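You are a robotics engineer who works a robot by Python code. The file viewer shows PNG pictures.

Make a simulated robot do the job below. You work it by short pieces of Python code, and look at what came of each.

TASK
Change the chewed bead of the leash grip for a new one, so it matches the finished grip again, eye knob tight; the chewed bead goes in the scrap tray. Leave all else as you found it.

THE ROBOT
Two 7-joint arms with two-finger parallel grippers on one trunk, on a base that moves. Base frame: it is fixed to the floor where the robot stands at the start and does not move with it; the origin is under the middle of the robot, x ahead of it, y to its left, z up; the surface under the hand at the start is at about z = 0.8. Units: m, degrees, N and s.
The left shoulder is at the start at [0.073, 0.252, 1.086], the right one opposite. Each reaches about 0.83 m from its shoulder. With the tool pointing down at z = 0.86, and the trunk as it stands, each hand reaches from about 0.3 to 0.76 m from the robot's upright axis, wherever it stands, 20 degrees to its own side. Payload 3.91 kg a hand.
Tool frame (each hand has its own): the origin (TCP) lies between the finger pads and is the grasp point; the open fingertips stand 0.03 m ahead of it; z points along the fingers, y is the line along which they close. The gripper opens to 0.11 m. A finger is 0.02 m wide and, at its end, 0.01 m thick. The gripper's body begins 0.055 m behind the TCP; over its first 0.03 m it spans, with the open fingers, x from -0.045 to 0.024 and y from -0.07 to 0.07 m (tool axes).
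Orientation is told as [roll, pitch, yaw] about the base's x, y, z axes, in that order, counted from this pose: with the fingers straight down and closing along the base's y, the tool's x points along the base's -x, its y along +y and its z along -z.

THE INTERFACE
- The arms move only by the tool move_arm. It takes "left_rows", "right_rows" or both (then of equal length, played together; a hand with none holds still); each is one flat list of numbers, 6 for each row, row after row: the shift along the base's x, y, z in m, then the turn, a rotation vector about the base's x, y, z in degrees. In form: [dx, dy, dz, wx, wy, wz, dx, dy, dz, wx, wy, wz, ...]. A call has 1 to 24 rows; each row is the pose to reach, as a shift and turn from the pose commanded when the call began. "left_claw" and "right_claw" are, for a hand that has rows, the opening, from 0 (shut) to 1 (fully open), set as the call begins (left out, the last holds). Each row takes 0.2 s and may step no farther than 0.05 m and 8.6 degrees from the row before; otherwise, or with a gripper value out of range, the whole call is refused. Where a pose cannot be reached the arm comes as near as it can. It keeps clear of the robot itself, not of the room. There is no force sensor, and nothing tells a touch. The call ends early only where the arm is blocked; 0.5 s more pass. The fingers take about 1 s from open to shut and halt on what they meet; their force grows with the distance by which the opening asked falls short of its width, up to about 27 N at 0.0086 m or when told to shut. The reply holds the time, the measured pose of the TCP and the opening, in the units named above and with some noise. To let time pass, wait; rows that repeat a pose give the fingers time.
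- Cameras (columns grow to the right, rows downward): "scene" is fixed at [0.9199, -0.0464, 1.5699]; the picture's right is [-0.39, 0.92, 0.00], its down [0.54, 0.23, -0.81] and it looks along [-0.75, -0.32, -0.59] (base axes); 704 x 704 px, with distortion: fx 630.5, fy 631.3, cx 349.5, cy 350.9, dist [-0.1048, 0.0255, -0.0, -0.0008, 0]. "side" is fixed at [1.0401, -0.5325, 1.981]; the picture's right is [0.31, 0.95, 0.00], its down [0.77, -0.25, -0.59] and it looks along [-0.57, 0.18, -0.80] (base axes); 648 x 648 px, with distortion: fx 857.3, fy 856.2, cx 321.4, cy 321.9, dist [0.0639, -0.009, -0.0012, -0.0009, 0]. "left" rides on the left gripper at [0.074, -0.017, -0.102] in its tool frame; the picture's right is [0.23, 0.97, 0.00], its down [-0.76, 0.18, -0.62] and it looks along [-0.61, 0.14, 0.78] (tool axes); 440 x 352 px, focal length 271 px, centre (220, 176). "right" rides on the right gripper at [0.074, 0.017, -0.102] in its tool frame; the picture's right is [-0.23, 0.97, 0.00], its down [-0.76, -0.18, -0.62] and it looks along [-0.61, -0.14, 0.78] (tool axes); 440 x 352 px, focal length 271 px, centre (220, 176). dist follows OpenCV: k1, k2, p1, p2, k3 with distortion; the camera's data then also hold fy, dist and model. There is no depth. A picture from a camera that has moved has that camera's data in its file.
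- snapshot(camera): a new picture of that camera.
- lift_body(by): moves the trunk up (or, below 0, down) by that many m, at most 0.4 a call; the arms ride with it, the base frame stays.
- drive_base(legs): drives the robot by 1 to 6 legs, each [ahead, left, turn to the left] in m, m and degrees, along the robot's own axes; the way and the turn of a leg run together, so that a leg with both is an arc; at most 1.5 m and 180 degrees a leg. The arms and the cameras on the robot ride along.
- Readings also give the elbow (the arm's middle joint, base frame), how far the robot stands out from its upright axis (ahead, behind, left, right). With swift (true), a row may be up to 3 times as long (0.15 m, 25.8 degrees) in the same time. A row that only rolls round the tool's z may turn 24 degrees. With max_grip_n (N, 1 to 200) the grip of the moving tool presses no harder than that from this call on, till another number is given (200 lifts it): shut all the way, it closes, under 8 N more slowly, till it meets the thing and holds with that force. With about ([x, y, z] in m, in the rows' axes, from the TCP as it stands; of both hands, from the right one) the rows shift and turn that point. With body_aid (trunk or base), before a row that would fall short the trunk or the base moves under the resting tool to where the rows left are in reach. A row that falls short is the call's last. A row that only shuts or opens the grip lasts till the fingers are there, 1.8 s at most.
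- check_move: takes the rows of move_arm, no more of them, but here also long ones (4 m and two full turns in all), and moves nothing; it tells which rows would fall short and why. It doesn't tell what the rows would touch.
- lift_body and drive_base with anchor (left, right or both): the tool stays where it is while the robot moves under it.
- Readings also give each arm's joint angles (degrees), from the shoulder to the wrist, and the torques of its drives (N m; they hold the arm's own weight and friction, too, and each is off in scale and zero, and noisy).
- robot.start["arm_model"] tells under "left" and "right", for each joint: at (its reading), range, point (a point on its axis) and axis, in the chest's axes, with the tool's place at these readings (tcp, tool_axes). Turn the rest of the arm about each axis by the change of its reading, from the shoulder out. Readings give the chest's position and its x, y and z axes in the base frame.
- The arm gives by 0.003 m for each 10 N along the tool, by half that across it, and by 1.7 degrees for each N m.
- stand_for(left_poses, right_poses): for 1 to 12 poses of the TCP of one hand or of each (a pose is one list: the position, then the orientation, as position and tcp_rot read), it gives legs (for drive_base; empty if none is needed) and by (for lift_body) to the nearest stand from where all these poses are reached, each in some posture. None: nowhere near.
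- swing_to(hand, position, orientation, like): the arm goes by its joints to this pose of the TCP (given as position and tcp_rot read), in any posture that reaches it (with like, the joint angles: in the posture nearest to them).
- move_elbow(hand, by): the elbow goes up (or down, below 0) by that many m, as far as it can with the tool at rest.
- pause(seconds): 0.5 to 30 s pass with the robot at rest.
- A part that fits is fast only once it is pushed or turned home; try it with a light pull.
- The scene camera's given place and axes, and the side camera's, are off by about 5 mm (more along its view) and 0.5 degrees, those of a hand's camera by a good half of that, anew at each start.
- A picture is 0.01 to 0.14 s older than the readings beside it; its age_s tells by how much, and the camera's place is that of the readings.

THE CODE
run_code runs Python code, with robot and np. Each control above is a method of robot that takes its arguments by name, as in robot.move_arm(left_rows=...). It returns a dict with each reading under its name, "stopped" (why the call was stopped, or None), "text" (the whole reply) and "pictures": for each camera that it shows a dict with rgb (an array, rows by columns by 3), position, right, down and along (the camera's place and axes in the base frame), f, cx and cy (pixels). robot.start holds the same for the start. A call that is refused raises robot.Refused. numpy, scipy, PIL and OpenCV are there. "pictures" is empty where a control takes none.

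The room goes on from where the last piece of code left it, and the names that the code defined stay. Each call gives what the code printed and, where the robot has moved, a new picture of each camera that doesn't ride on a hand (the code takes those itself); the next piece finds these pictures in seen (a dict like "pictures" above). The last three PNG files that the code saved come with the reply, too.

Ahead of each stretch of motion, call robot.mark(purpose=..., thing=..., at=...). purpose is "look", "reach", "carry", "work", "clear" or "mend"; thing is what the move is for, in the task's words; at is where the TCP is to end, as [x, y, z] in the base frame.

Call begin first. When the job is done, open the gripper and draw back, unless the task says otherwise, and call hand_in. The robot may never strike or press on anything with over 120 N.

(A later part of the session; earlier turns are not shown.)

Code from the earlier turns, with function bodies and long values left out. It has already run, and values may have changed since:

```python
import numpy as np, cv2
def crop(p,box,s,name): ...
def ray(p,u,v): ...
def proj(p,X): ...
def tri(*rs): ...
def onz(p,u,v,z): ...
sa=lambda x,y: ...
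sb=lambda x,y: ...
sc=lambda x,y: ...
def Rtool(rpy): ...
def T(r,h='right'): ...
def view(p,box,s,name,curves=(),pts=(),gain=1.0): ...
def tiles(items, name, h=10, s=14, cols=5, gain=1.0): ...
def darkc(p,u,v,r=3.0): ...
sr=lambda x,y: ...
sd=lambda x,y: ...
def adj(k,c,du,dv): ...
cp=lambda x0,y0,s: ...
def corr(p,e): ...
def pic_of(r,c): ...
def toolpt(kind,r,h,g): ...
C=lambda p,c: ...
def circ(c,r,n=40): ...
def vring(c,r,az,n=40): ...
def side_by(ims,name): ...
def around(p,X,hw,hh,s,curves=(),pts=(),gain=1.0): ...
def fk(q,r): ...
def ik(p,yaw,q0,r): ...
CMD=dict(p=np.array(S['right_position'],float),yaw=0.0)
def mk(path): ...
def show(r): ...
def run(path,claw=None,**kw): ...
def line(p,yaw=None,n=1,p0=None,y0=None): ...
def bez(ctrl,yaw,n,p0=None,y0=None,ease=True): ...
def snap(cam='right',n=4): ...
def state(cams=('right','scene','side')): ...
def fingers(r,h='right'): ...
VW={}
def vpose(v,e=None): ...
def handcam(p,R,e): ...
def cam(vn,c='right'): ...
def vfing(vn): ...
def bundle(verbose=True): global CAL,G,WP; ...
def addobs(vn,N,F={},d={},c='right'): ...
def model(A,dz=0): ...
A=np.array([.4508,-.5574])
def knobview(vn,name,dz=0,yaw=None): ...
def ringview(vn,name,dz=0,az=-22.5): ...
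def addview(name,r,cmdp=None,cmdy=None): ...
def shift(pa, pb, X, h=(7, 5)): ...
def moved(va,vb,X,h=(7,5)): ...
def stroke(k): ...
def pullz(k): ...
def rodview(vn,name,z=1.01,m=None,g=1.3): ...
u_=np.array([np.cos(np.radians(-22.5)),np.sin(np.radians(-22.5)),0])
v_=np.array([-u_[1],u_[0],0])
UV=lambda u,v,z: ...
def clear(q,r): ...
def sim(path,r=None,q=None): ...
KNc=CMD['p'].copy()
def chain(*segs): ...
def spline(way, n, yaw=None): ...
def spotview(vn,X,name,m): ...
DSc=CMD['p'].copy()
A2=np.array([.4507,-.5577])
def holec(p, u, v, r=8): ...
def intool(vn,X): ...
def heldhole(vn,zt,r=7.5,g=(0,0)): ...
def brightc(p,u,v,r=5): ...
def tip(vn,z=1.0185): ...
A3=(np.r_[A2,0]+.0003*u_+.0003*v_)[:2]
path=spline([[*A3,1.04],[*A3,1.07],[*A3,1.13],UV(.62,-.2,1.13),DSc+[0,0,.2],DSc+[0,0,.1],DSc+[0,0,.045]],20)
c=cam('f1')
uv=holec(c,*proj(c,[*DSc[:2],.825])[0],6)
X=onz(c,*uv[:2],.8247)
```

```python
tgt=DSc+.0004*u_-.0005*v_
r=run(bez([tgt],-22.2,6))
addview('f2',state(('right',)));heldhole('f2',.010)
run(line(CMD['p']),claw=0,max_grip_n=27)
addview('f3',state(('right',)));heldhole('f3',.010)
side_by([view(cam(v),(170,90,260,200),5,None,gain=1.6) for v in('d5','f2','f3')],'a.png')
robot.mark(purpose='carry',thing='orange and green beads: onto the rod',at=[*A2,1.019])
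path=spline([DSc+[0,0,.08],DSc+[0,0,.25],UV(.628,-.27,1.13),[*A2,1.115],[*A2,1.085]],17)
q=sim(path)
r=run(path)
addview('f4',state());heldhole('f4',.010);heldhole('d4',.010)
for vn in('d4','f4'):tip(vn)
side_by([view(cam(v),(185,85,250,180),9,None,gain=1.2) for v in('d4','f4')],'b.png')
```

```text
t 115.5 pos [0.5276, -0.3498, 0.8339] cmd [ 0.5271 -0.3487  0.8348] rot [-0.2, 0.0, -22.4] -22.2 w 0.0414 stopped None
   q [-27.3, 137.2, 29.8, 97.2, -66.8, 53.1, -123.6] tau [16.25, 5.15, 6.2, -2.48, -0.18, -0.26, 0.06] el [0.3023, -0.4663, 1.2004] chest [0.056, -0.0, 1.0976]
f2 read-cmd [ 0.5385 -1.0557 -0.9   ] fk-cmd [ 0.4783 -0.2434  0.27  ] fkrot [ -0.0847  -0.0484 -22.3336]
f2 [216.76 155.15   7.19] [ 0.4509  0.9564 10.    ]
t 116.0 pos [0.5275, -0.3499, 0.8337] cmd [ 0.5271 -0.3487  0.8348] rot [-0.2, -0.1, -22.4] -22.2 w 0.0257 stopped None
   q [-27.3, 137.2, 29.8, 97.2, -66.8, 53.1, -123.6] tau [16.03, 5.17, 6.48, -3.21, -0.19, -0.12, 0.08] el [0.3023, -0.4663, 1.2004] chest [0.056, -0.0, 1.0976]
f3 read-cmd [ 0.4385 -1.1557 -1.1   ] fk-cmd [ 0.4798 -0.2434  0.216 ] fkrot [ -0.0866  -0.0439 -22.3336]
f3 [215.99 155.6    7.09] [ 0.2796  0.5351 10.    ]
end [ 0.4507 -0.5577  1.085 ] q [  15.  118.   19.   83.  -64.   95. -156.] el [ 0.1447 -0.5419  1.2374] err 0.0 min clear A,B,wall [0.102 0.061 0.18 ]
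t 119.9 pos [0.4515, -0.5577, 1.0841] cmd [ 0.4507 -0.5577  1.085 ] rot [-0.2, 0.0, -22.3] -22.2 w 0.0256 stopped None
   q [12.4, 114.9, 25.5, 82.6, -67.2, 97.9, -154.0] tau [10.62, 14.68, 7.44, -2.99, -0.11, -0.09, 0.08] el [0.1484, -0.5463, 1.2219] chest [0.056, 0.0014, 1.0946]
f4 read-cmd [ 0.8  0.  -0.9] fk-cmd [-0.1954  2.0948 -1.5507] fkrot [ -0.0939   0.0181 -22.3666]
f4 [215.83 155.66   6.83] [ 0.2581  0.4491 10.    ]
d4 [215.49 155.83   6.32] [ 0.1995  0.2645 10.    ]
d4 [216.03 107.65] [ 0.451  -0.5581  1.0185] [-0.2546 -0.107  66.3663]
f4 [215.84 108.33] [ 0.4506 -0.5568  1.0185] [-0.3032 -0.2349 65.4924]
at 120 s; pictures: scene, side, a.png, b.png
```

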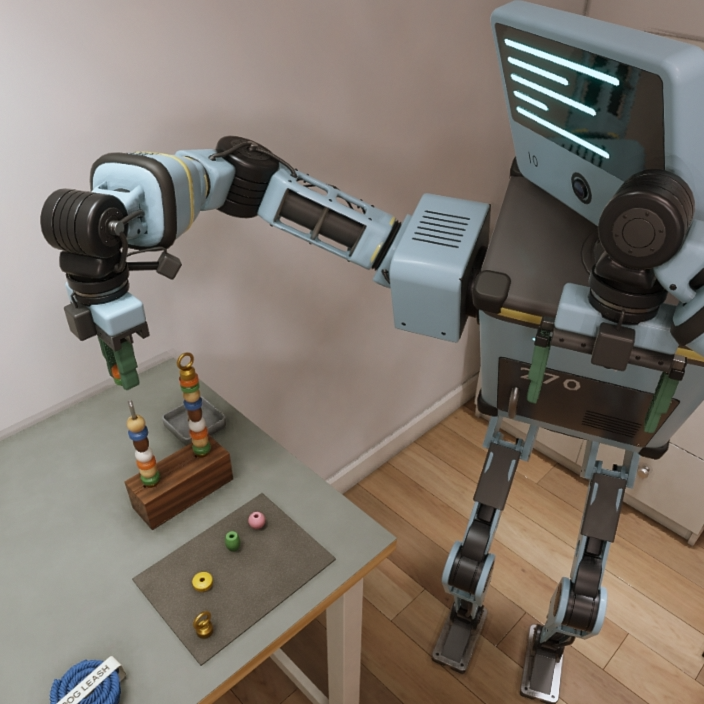

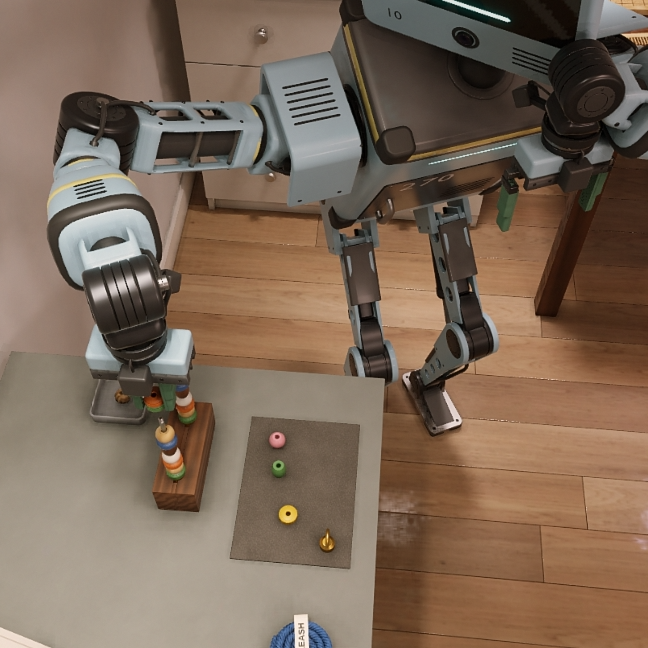

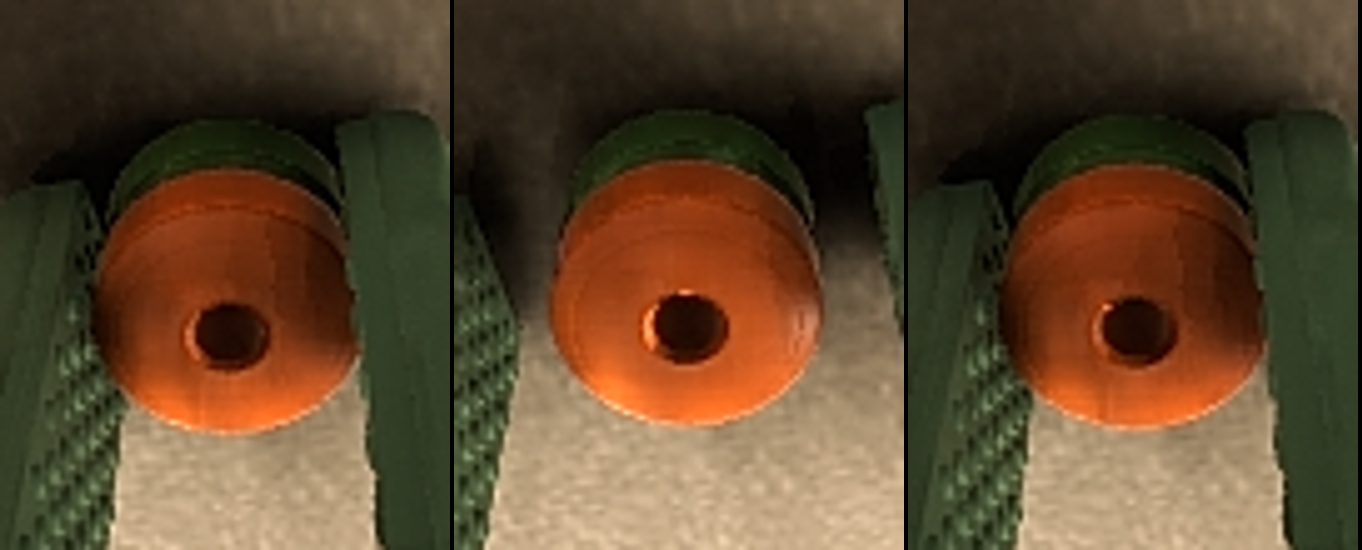

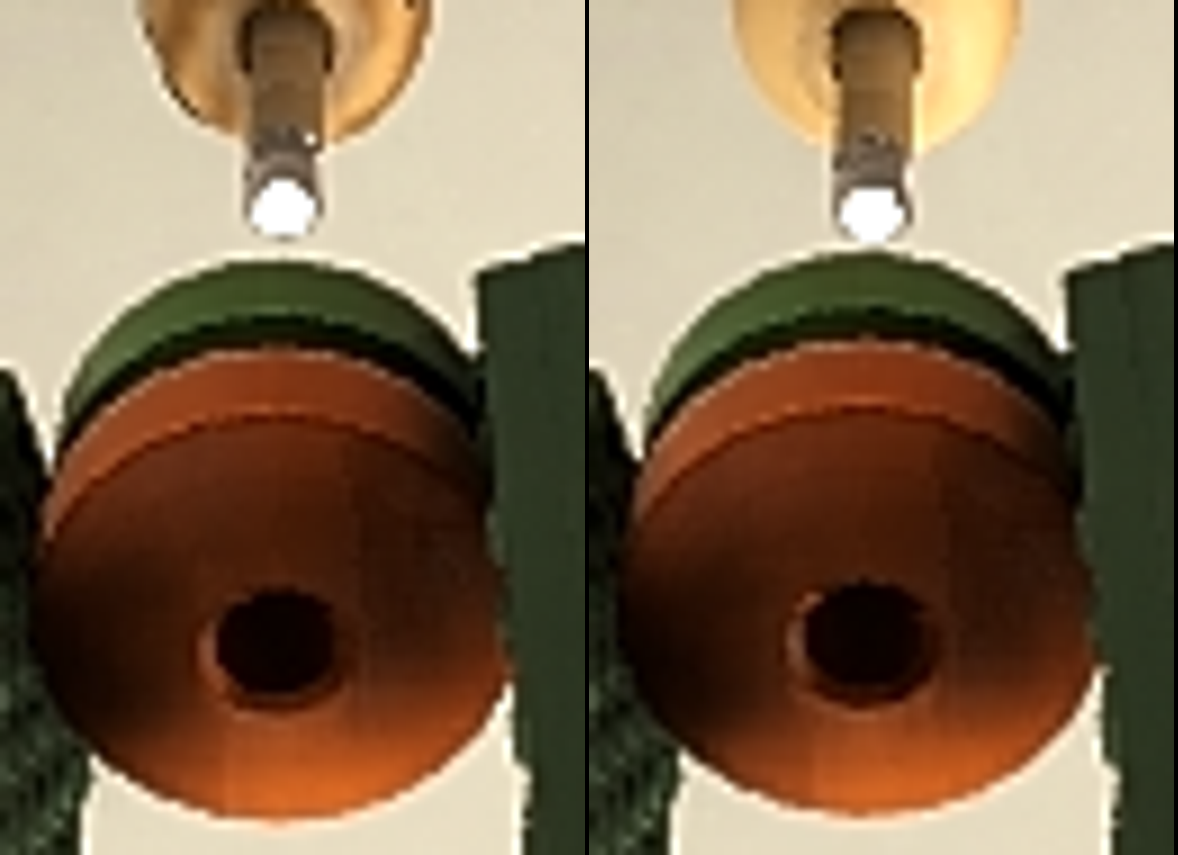

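```python
A4=(np.r_[A2,0]+.0005*u_-.0004*v_)[:2]
path=[(np.array([*A4,z]),-22.2) for z in(1.074,1.063,1.056,1.0525,1.050,1.047,1.044)]
r=run(path)
addview('f5',state());h=heldhole('f5',.010)
d=moved('f4','f5',np.array([*A,.957]),(10,7));print(d)
assert np.abs(h[:2]-[.0003,.0004]).max()<.0008 and np.abs(d[0]).max()<.8 and VW['f5']['p'][2]<1.0455
r=run([(np.array([*A4,z]),-22.2) for z in(1.041,1.038,1.035,1.031,1.026,1.022,1.0195)])
addview('f6',state())
side_by([view(cam(v),(170,90,260,200),5,None,gain=1.6) for v in('d2','f5','f6')],'a.png')
rodview('f6','b.png',z=.99)
```

```text
t 121.5 pos [0.4504, -0.5582, 1.0435] cmd [ 0.451  -0.5583  1.044 ] rot [-0.2, -0.1, -22.4] -22.2 w 0.0256 stopped None
   q [11.4, 111.8, 23.5, 86.2, -69.8, 93.9, -152.6] tau [9.76, 14.6, 8.12, -2.48, -0.14, -0.16, 0.08] el [0.1445, -0.5576, 1.2022] chest [0.0559, 0.0014, 1.0946]
f5 read-cmd [-0.6089  0.0609 -0.5   ] fk-cmd [-0.1675  1.13   -0.4178] fkrot [ -0.1159  -0.0459 -22.4492]
f5 [216.3  156.36   6.36] [-0.1895  0.5747 10.    ]
(array([-0.08, -0.2 , -0.09]), [[-0.05, -0.05], [-0.15, 0.05]])
t 123.4 pos [0.4509, -0.5586, 1.018] cmd [ 0.451  -0.5583  1.0195] rot [-0.2, -0.1, -22.4] -22.2 w 0.0256 stopped None
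   q [10.6, 109.9, 22.3, 88.3, -71.5, 91.4, -151.8] tau [9.57, 16.07, 8.56, -2.32, -0.04, -0.17, 0.04] el [0.1427, -0.5619, 1.1908] chest [0.0559, 0.0014, 1.0946]
f6 read-cmd [-0.1089 -0.3391 -1.5   ] fk-cmd [-0.7325  1.1132 -1.0475] fkrot [ -0.072   -0.0742 -22.3908]
at 123 s; pictures: scene, side, a.png, b.png
```

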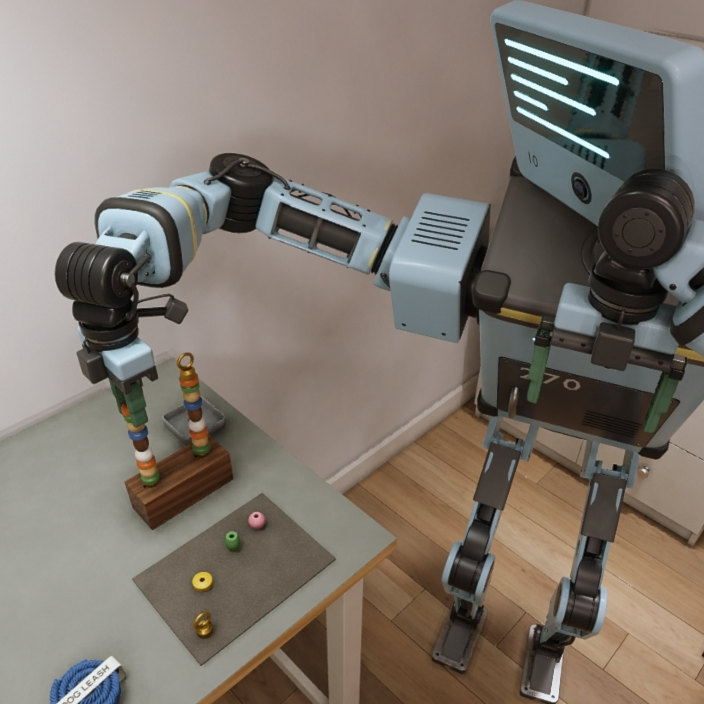

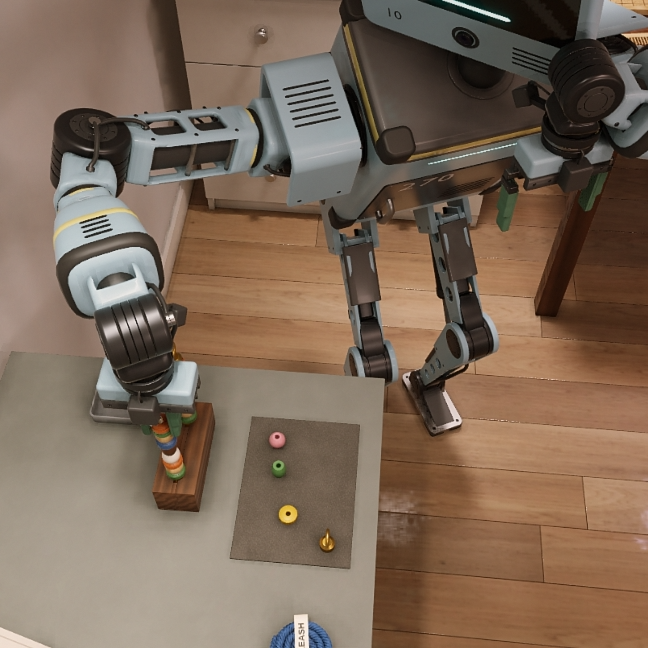

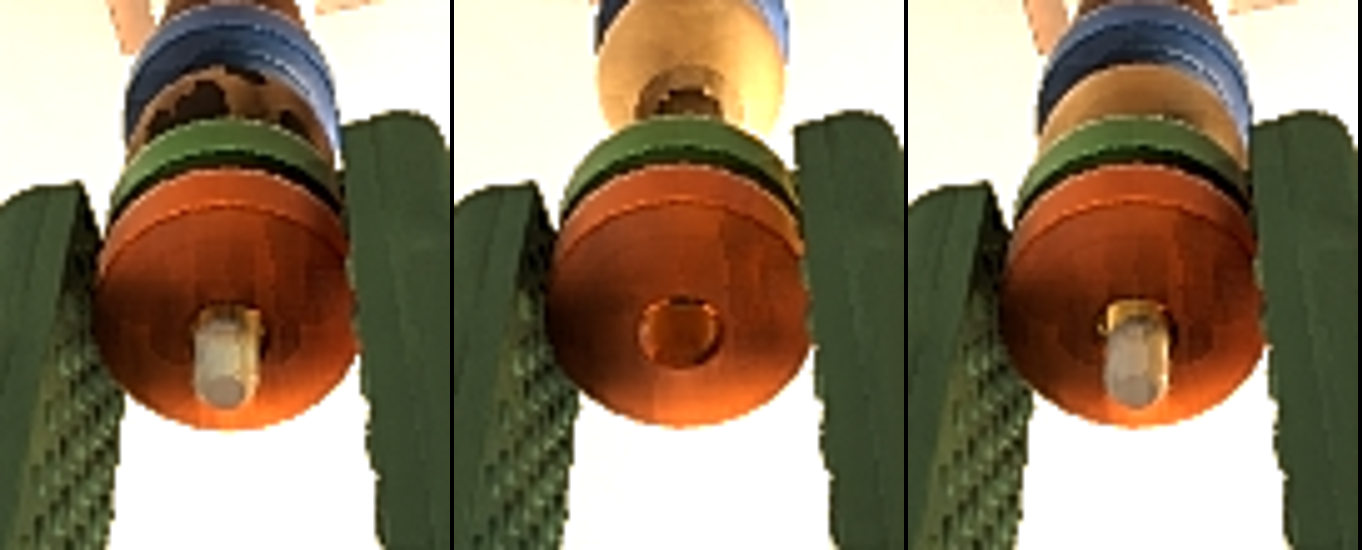

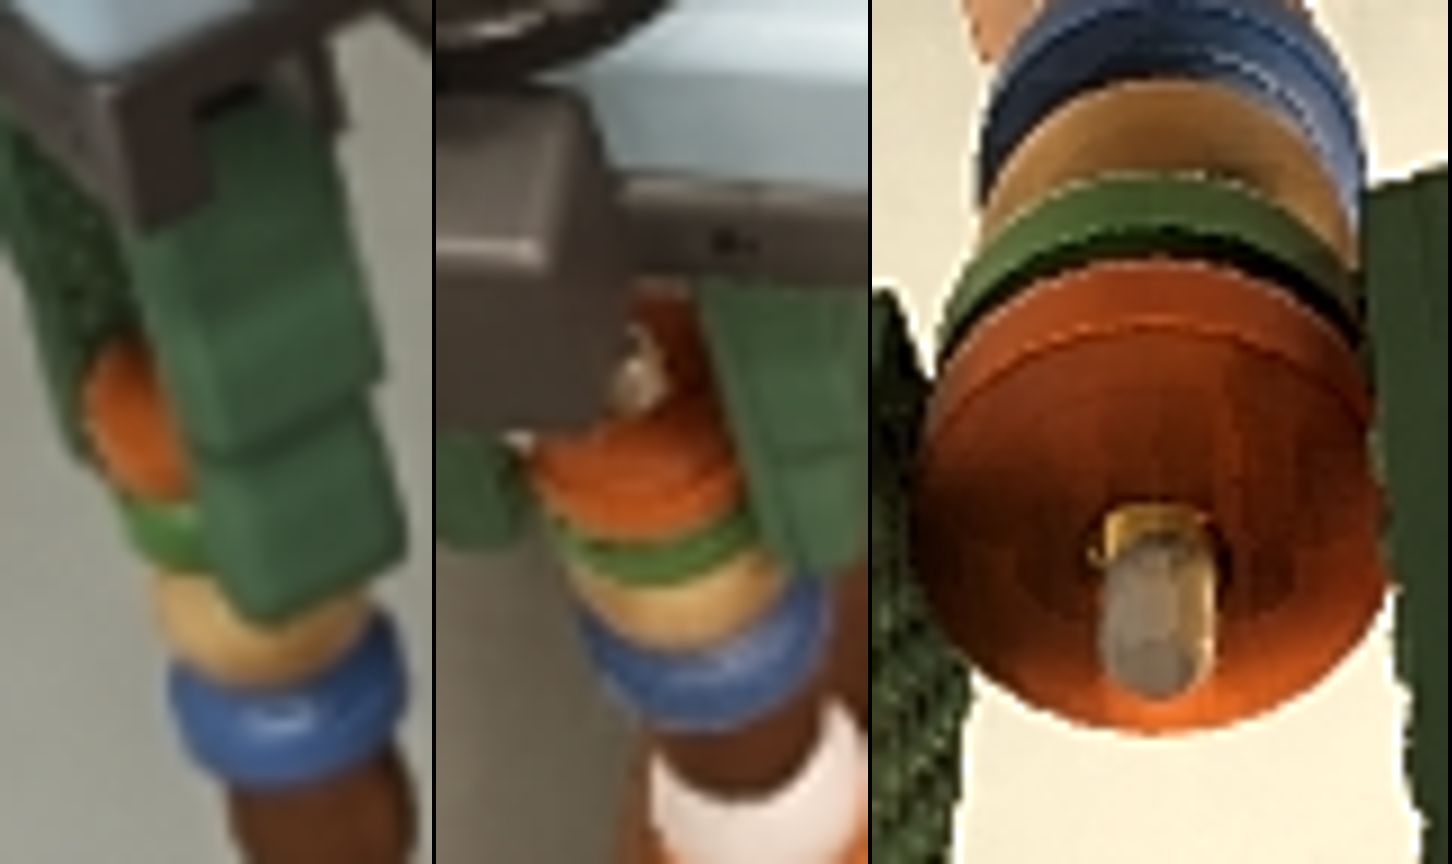

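```python
robot.mark(purpose='clear',thing='orange and green beads',at=[*A4,1.08])
run(line(CMD['p']),claw=0.36)
robot.mark(purpose='reach',thing='eye knob',at=KNc.tolist())
path=spline([[*A4,1.05],[*A4,1.08],[*A4,1.13],UV(.68,-.2,1.13),KNc+[0,0,.2],KNc+[0,0,.1],KNc+[0,0,.04],KNc+[0,0,.0003]],22)
print(np.array([[p@u_,p@v_,p[2]] for p,_ in path]).round(3).tolist())
q=sim(path)
r=run(path)
addview('g1',state())
side_by([view(cam(v),(170,90,260,200),5,None,gain=1.8) for v in('k4','k5','g1')],'a.png')
def hshift(va,vb,box):
    a=np.asarray(cam(va)['rgb'],np.float32);b=np.asarray(cam(vb)['rgb'],np.float32);x0,y0,x1,y1=box
    f=lambda im: cv2.GaussianBlur(np.log(im+8),(0,0),.7)
    a,b=f(a),f(b);t=a[y0:y1+1,x0:x1+1];t=(t-t.mean((0,1)))/t.std();c=((x0+x1)/2,(y0+y1)/2)
    def e(dx,dy):
        w=cv2.getRectSubPix(b,(x1-x0+1,y1-y0+1),(c[0]+dx,c[1]+dy));w=(w-w.mean((0,1)))/w.std();return ((w-t)**2).mean()
    _,x,y=min((e(x,y),x,y) for x in np.arange(-4,4.1,.5) for y in np.arange(-4,4.1,.5))
    return np.round(min((e(x+i,y+j),x+i,y+j) for i in np.arange(-.5,.51,.1) for j in np.arange(-.5,.51,.1)),2)
print(hshift('k5','g1',(197,110,237,170)))
```

```text
t 124.0 pos [0.4513, -0.5584, 1.018] cmd [ 0.451  -0.5583  1.0195] rot [-0.2, 0.0, -22.4] -22.2 w 0.0398 stopped None
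   q [10.5, 110.0, 22.3, 88.2, -71.4, 91.3, -151.8] tau [10.58, 15.0, 8.05, -2.51, -0.08, -0.07, 0.04] el [0.1441, -0.5647, 1.1931] chest [0.0559, 0.0014, 1.0946]
[[0.63, -0.343, 1.028], [0.63, -0.343, 1.041], [0.63, -0.343, 1.058], [0.63, -0.343, 1.079], [0.631, -0.341, 1.103], [0.637, -0.323, 1.12], [0.647, -0.296, 1.126], [0.656, -0.267, 1.127], [0.666, -0.237, 1.124], [0.675, -0.207, 1.115], [0.683, -0.178, 1.099], [0.689, -0.154, 1.077], [0.692, -0.136, 1.049], [0.694, -0.127, 1.019], [0.695, -0.123, 0.989], [0.695, -0.122, 0.96], [0.695, -0.122, 0.933], [0.695, -0.122, 0.909], [0.695, -0.122, 0.888], [0.695, -0.122, 0.871], [0.695, -0.122, 0.858], [0.695, -0.122, 0.85]]
end [ 0.5954 -0.3787  0.8498] q [ -34.  141.   36.   77.  -59.   61. -138.] el [ 0.3269 -0.4481  1.1753] err 0.0 min clear A,B,wall [0.048 0.055 0.164]
t 128.8 pos [0.596, -0.3785, 0.8484] cmd [ 0.5954 -0.3787  0.8498] rot [-0.2, 0.0, -22.3] -22.2 w 0.0398 stopped None
   q [-36.9, 138.5, 41.6, 76.9, -63.8, 63.6, -135.7] tau [18.51, 4.2, 6.69, -2.84, -0.21, -0.14, 0.07] el [0.3222, -0.4578, 1.1657] chest [0.056, 0.0014, 1.0949]
g1 read-cmd [ 0.5911  0.1783 -1.4   ] fk-cmd [-0.6475  2.1209 -1.4867] fkrot [ -0.1261   0.0504 -22.343 ]
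[ 0.02 -0.9   0.5 ]
at 129 s; pictures: scene, side, a.png
```

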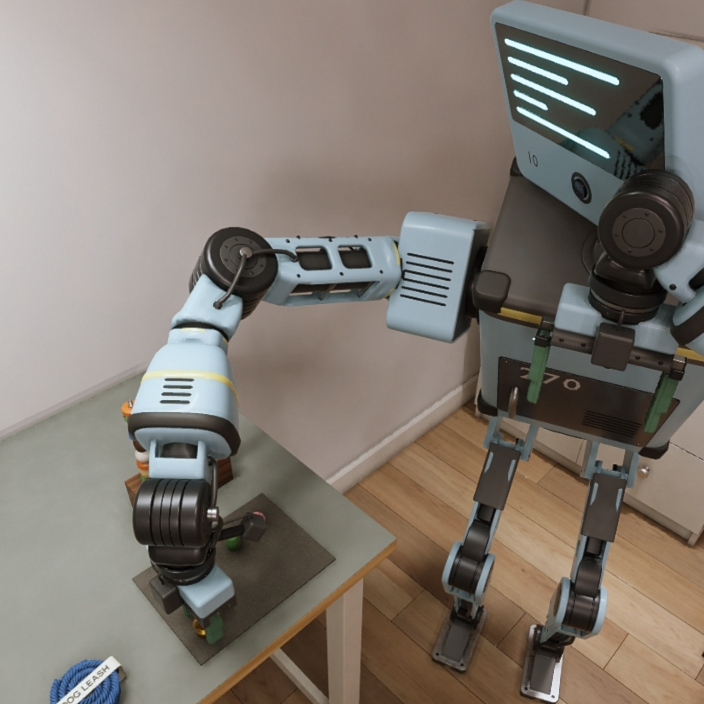

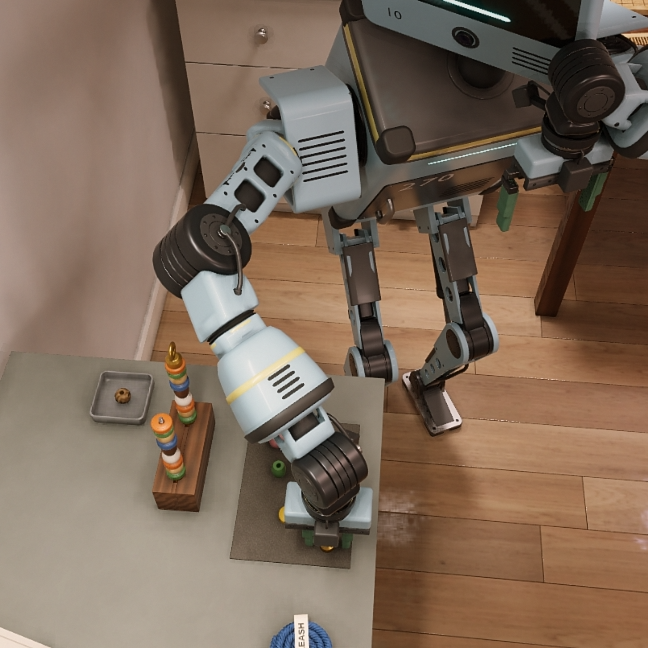

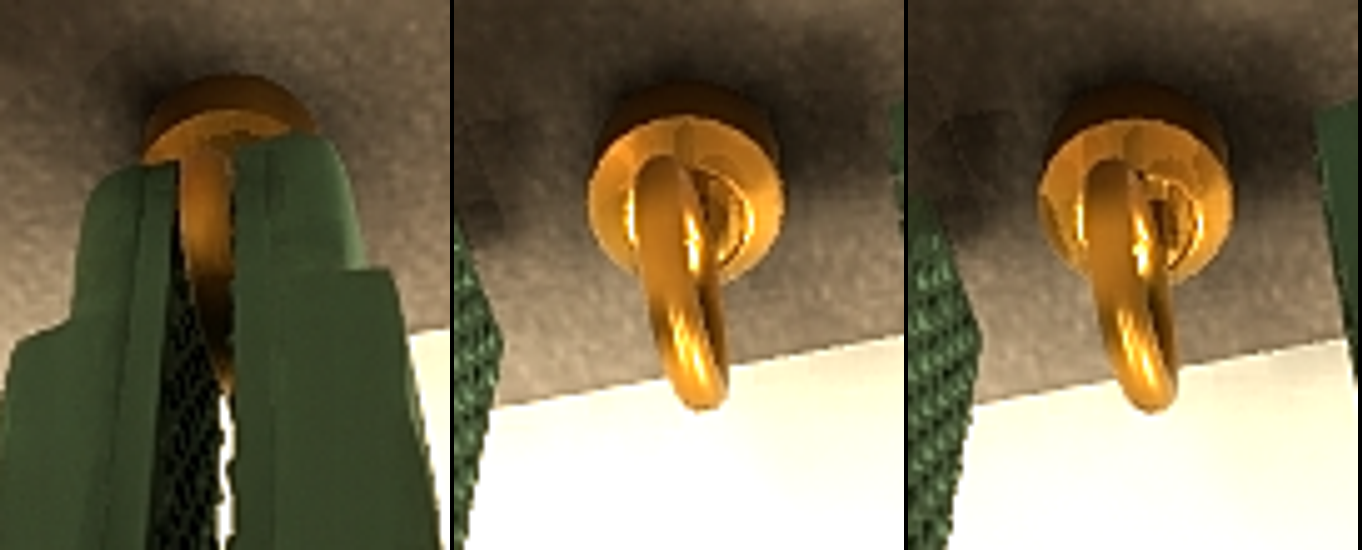

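```python
run(line(CMD['p']-.0004*v_+[0,0,.0008]))
run(line(CMD['p']),claw=0)
addview('g2',state(('right',)))
robot.mark(purpose='carry',thing='eye knob: onto the rod',at=[*A2,1.061])
path=spline([KNc+[0,0,.08],KNc+[0,0,.25],UV(.65,-.27,1.135),[*A2,1.125],[*A2,1.10]],17)
q=sim(path)
r=run(path)
addview('g3',state())
for vn in('k2','g3'):tip(vn)
print(hshift('k2','g3',(200,106,235,118)))
side_by([view(cam(v),(185,75,250,170),9,None,gain=1.2) for v in('k2','g3')],'b.png')
side_by([around(cam(v,c),[*A,1.035],16,32,11) for c in('scene','side') for v in('k2','g3')],'a.png')
print(moved('k2','g3',np.array([*A2,1.056]),(7,5)),moved('k2','g3',np.array([*A2,1.009]),(8,7)))
```

```text
t 129.2 pos [0.5949, -0.3797, 0.8496] cmd [ 0.5953 -0.379   0.8506] rot [-0.2, 0.0, -22.4] -22.2 w 0.0398 stopped None
   q [-36.8, 138.4, 41.6, 76.8, -63.8, 63.6, -135.9] tau [18.81, 3.77, 6.91, -2.99, -0.03, -0.03, 0.02] el [0.3222, -0.4578, 1.1657] chest [0.0559, 0.0014, 1.0949]
t 130.0 pos [0.5949, -0.3798, 0.8497] cmd [ 0.5953 -0.379   0.8506] rot [-0.2, 0.0, -22.4] -22.2 w 0.0046 stopped None
   q [-36.8, 138.4, 41.6, 76.8, -63.8, 63.7, -135.9] tau [18.56, 4.28, 6.55, -3.28, -0.18, -0.11, 0.06] el [0.3222, -0.4578, 1.1657] chest [0.0559, 0.0014, 1.0949]
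g2 read-cmd [-0.3558 -0.7522 -0.9   ] fk-cmd [-0.2827  1.1891 -1.1648] fkrot [ -0.1185  -0.0197 -22.3159]
end [ 0.4507 -0.5577  1.1   ] q [   8.  113.   35.   80.  -70.  103. -154.] el [ 0.1525 -0.5499  1.2104] err 0.0 min clear A,B,wall [0.09  0.056 0.175]
t 133.9 pos [0.4504, -0.557, 1.1004] cmd [ 0.4507 -0.5577  1.1   ] rot [-0.2, 0.0, -22.4] -22.2 w 0.0045 stopped None
   q [7.0, 112.2, 37.4, 80.8, -71.5, 104.3, -153.0] tau [10.46, 15.05, 8.13, -2.41, -0.04, -0.14, 0.0] el [0.153, -0.5511, 1.2039] chest [0.0563, -0.0003, 1.0942]
g3 read-cmd [-0.3  0.7  0.4] fk-cmd [-1.1714 -0.7386 -0.6349] fkrot [ -0.1752   0.0175 -22.3918]
k2 [215.96  98.38] [ 0.4507 -0.5573  1.0185] [-0.4879 -0.3638 82.2106]
g3 [218.19  99.7 ] [ 0.4513 -0.5579  1.0185] [-1.3177  1.0452 81.0841]
[ 0.01  0.1  -0.  ]
(array([-1.08, -0.95, -1.47]), [[0.25, 0.15], [-0.75, 0.2]]) (array([-0.01, -0.17,  0.15]), [[-0.1, -0.15], [-0.15, -0.0]])
at 134 s; pictures: scene, side, b.png, a.png
```

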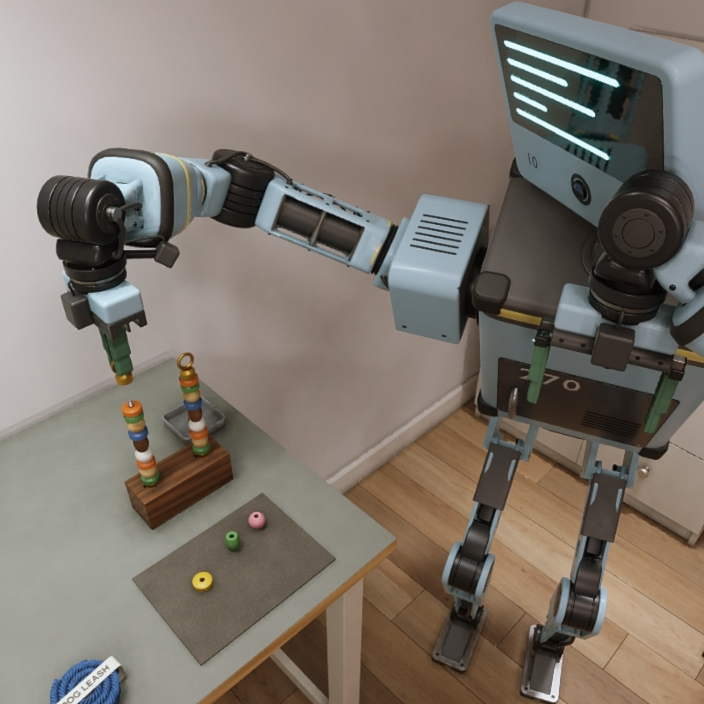

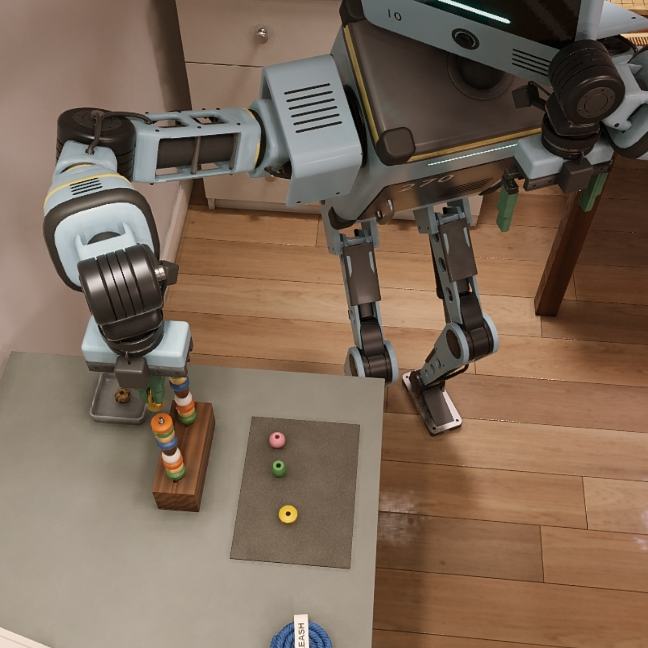

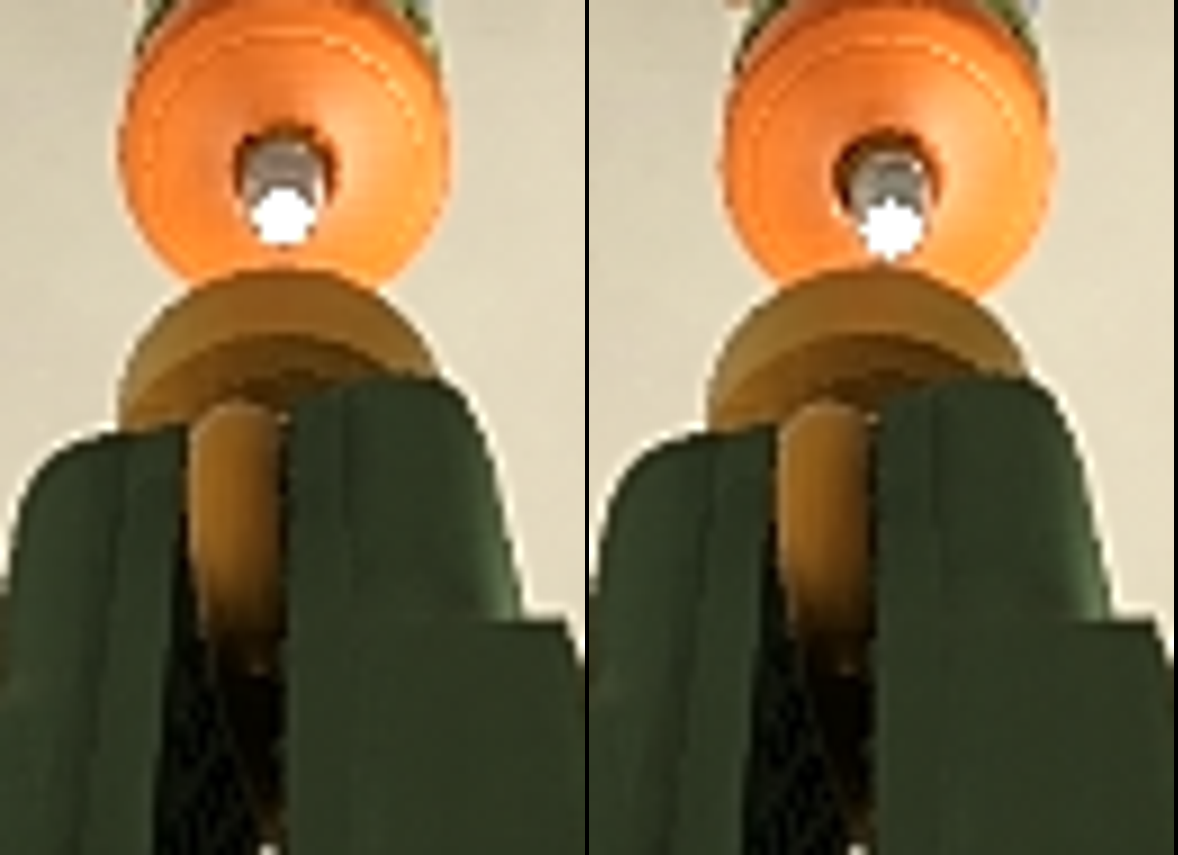

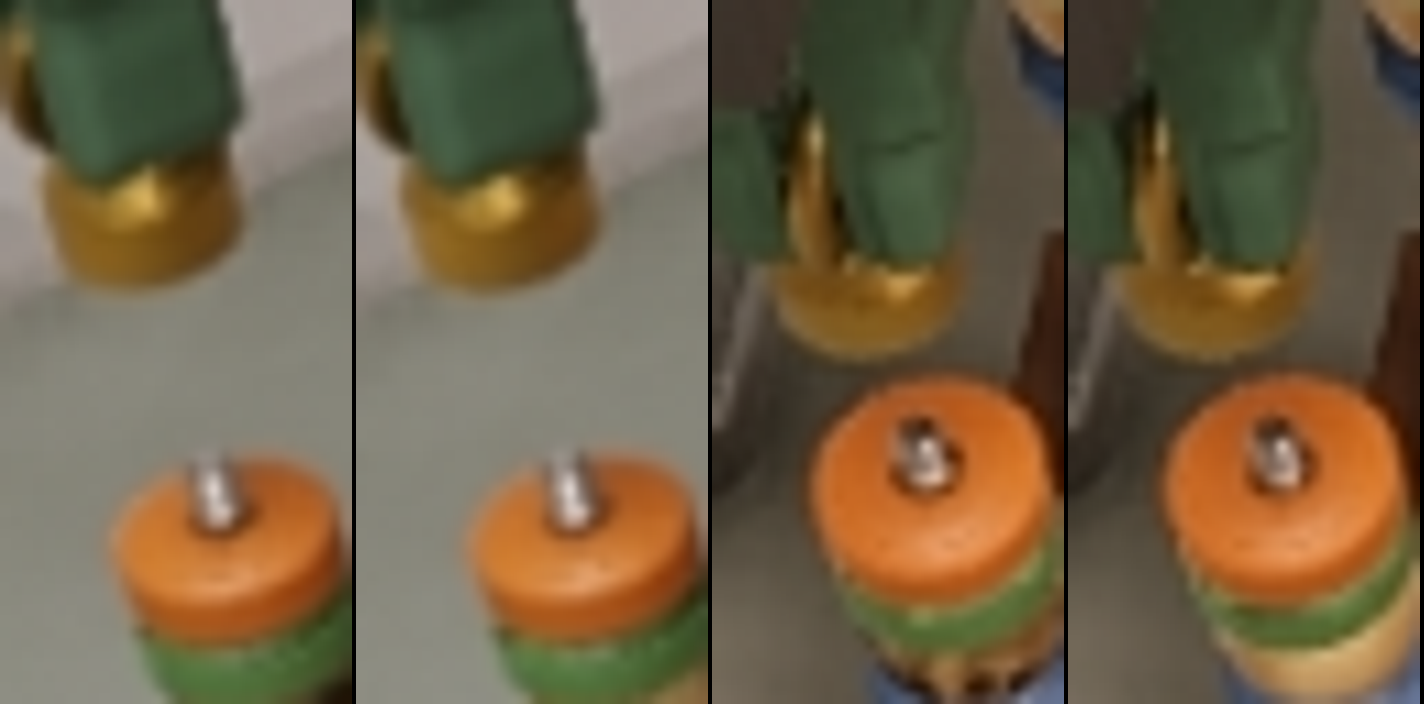

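```python
A5=(np.r_[A2,0]+.00085*u_+.00065*v_)[:2]
r=run([(np.array([*A5,z]),-22.2) for z in(1.092,1.081,1.074,1.072)])
addview('g4',state())
print('knob vs k1',moved('k1','g4',np.array([*A2,1.028]),(7,5)))
print('knob vs c9',moved('c9','k1',np.array([*A2,1.019]),(7,4)))
print('orange in hand cam',hshift('k1','g4',(196,88,236,104)))
side_by([view(cam(v),(185,75,250,170),9,None,gain=1.2) for v in('k1','g4')],'b.png')
side_by([around(cam(v,c),[*A,1.025],16,32,11) for c in('scene','side') for v in('k1','g4')],'a.png')
```

```text
t 135.0 pos [0.4518, -0.5567, 1.0725] cmd [ 0.4517 -0.5574  1.072 ] rot [-0.2, 0.0, -22.3] -22.2 w 0.0045 stopped None
   q [6.1, 110.1, 36.1, 83.7, -72.8, 101.4, -152.0] tau [10.02, 14.11, 8.26, -2.27, -0.21, -0.16, 0.07] el [0.1472, -0.5573, 1.1914] chest [0.0562, -0.0001, 1.0945]
g4 read-cmd [0.066  0.7248 0.5   ] fk-cmd [-0.7291 -0.0407  0.4877] fkrot [ -0.1288  -0.0454 -22.276 ]
knob vs k1 (array([ 0.12, -0.15,  0.04]), [[-0.15, -0.0], [-0.1, 0.1]])
knob vs c9 (array([-0.05, -0.35,  8.49]), [[-1.85, -4.5], [-1.3, -3.95]])
orange in hand cam [ 0.01 -0.6  -0.4 ]
at 135 s; pictures: scene, side, b.png, a.png
```

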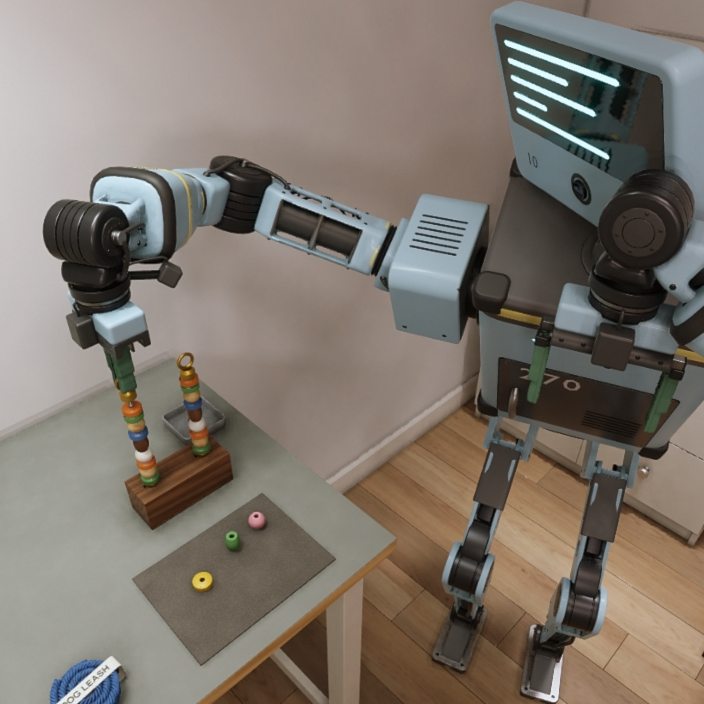

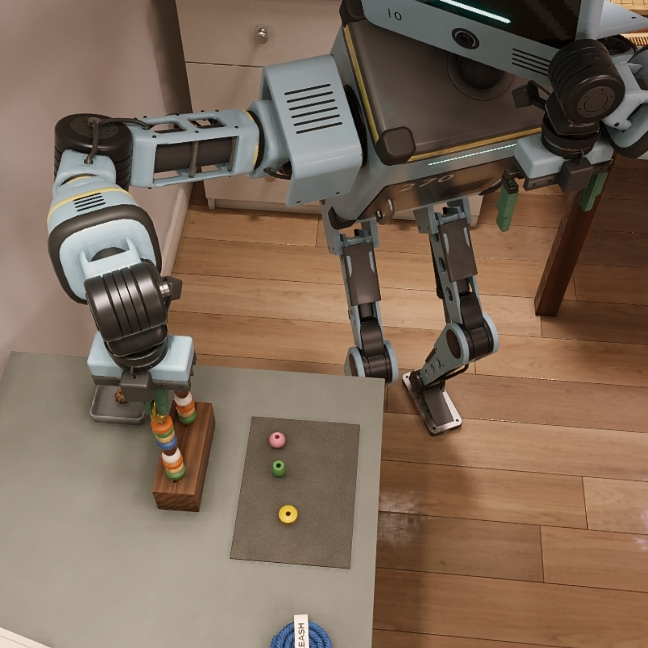

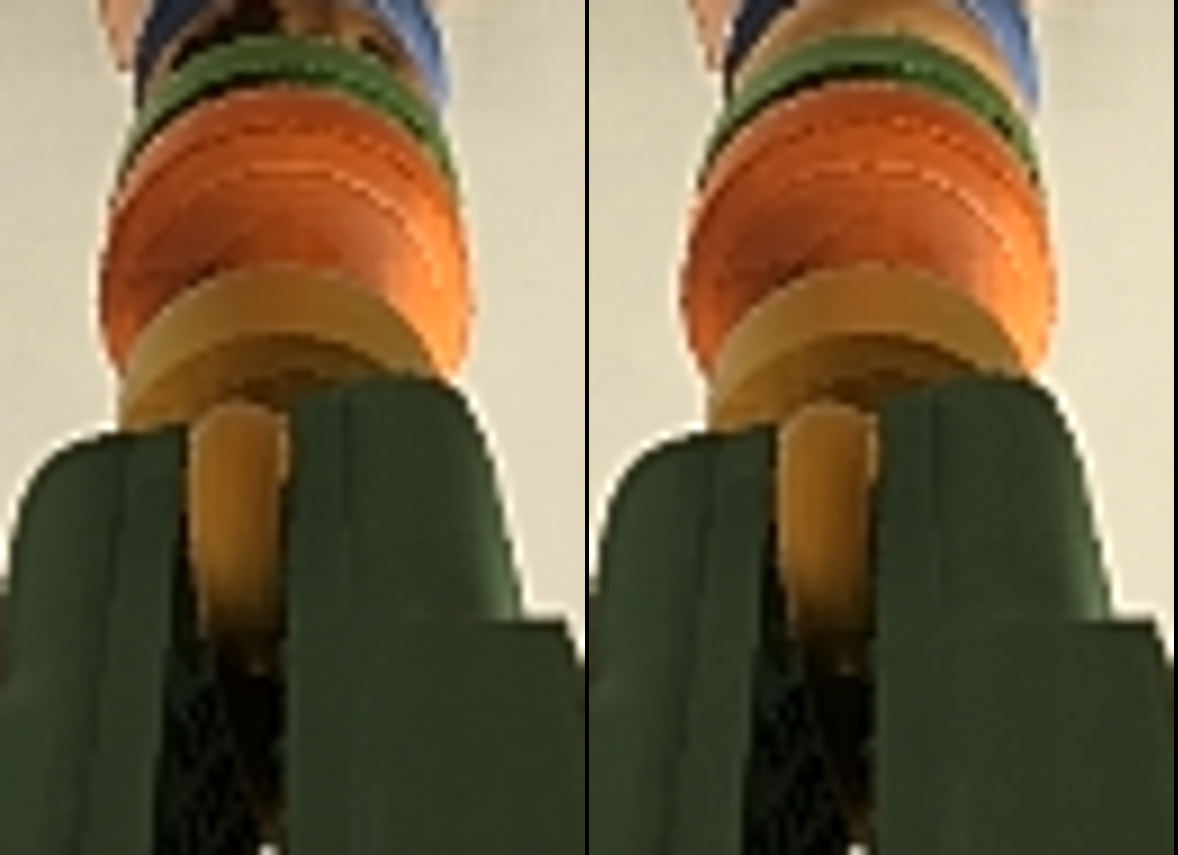

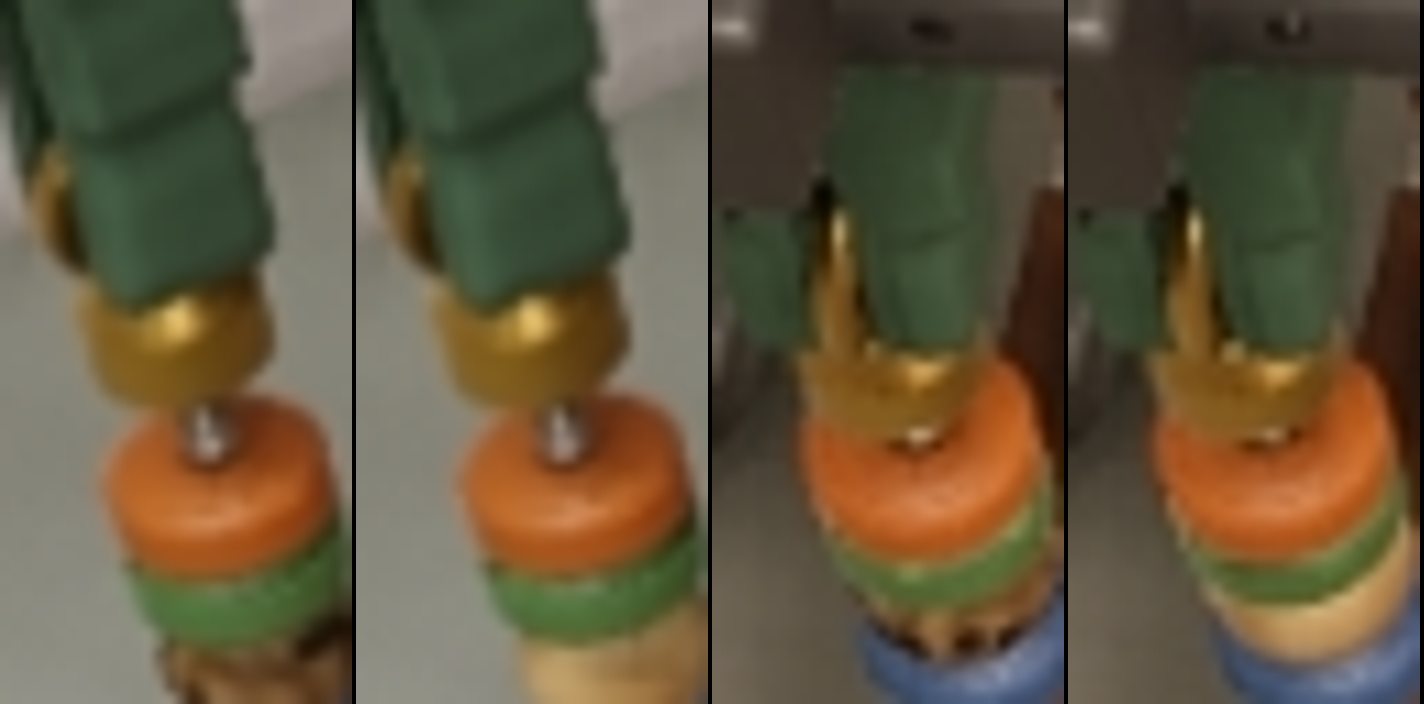

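```python
A6=A5-np.array([.0003,0.0])
r=run([(np.array([*A6,z]),-22.2) for z in(1.068,1.065,1.0625,1.0605,1.059)])
addview('g5',state())
print('knob vs c9',moved('c9','g5',np.array([*A2,1.017]),(7,4)),'beads',moved('g4','g5',np.array([*A,.957]),(10,7)))
print('knob in hand',hshift('g4','g5',(203,110,213,135)))
side_by([around(cam(v,c),[*A,1.02],16,32,11) for c in('scene','side') for v in('c9','g5')],'a.png')
side_by([view(cam(v),(185,75,250,170),7,None,gain=1.2) for v in('c8','c9','g5')],'b.png')
```

```text
t 136.2 pos [0.4516, -0.5568, 1.0599] cmd [ 0.4514 -0.5574  1.059 ] rot [-0.2, 0.0, -22.4] -22.2 w 0.0045 stopped None
   q [5.6, 109.2, 35.5, 84.8, -73.4, 100.1, -151.6] tau [9.7, 14.44, 7.71, -2.02, -0.18, -0.33, 0.03] el [0.1508, -0.5597, 1.1876] chest [0.0561, 0.0, 1.0945]
g5 read-cmd [0.166  0.6248 0.9   ] fk-cmd [-0.0835  0.0178  1.019 ] fkrot [ -0.0851  -0.0217 -22.3152]
knob vs c9 (array([ 0.18, -0.48, -2.9 ]), [[0.1, 1.6], [-0.0, 1.4]]) beads (array([ 0.31, -0.35, -0.12]), [[-0.3, 0.1], [-0.2, 0.35]])
knob in hand [ 0.01 -0.   -0.  ]
at 136 s; pictures: scene, side, a.png, b.png
```

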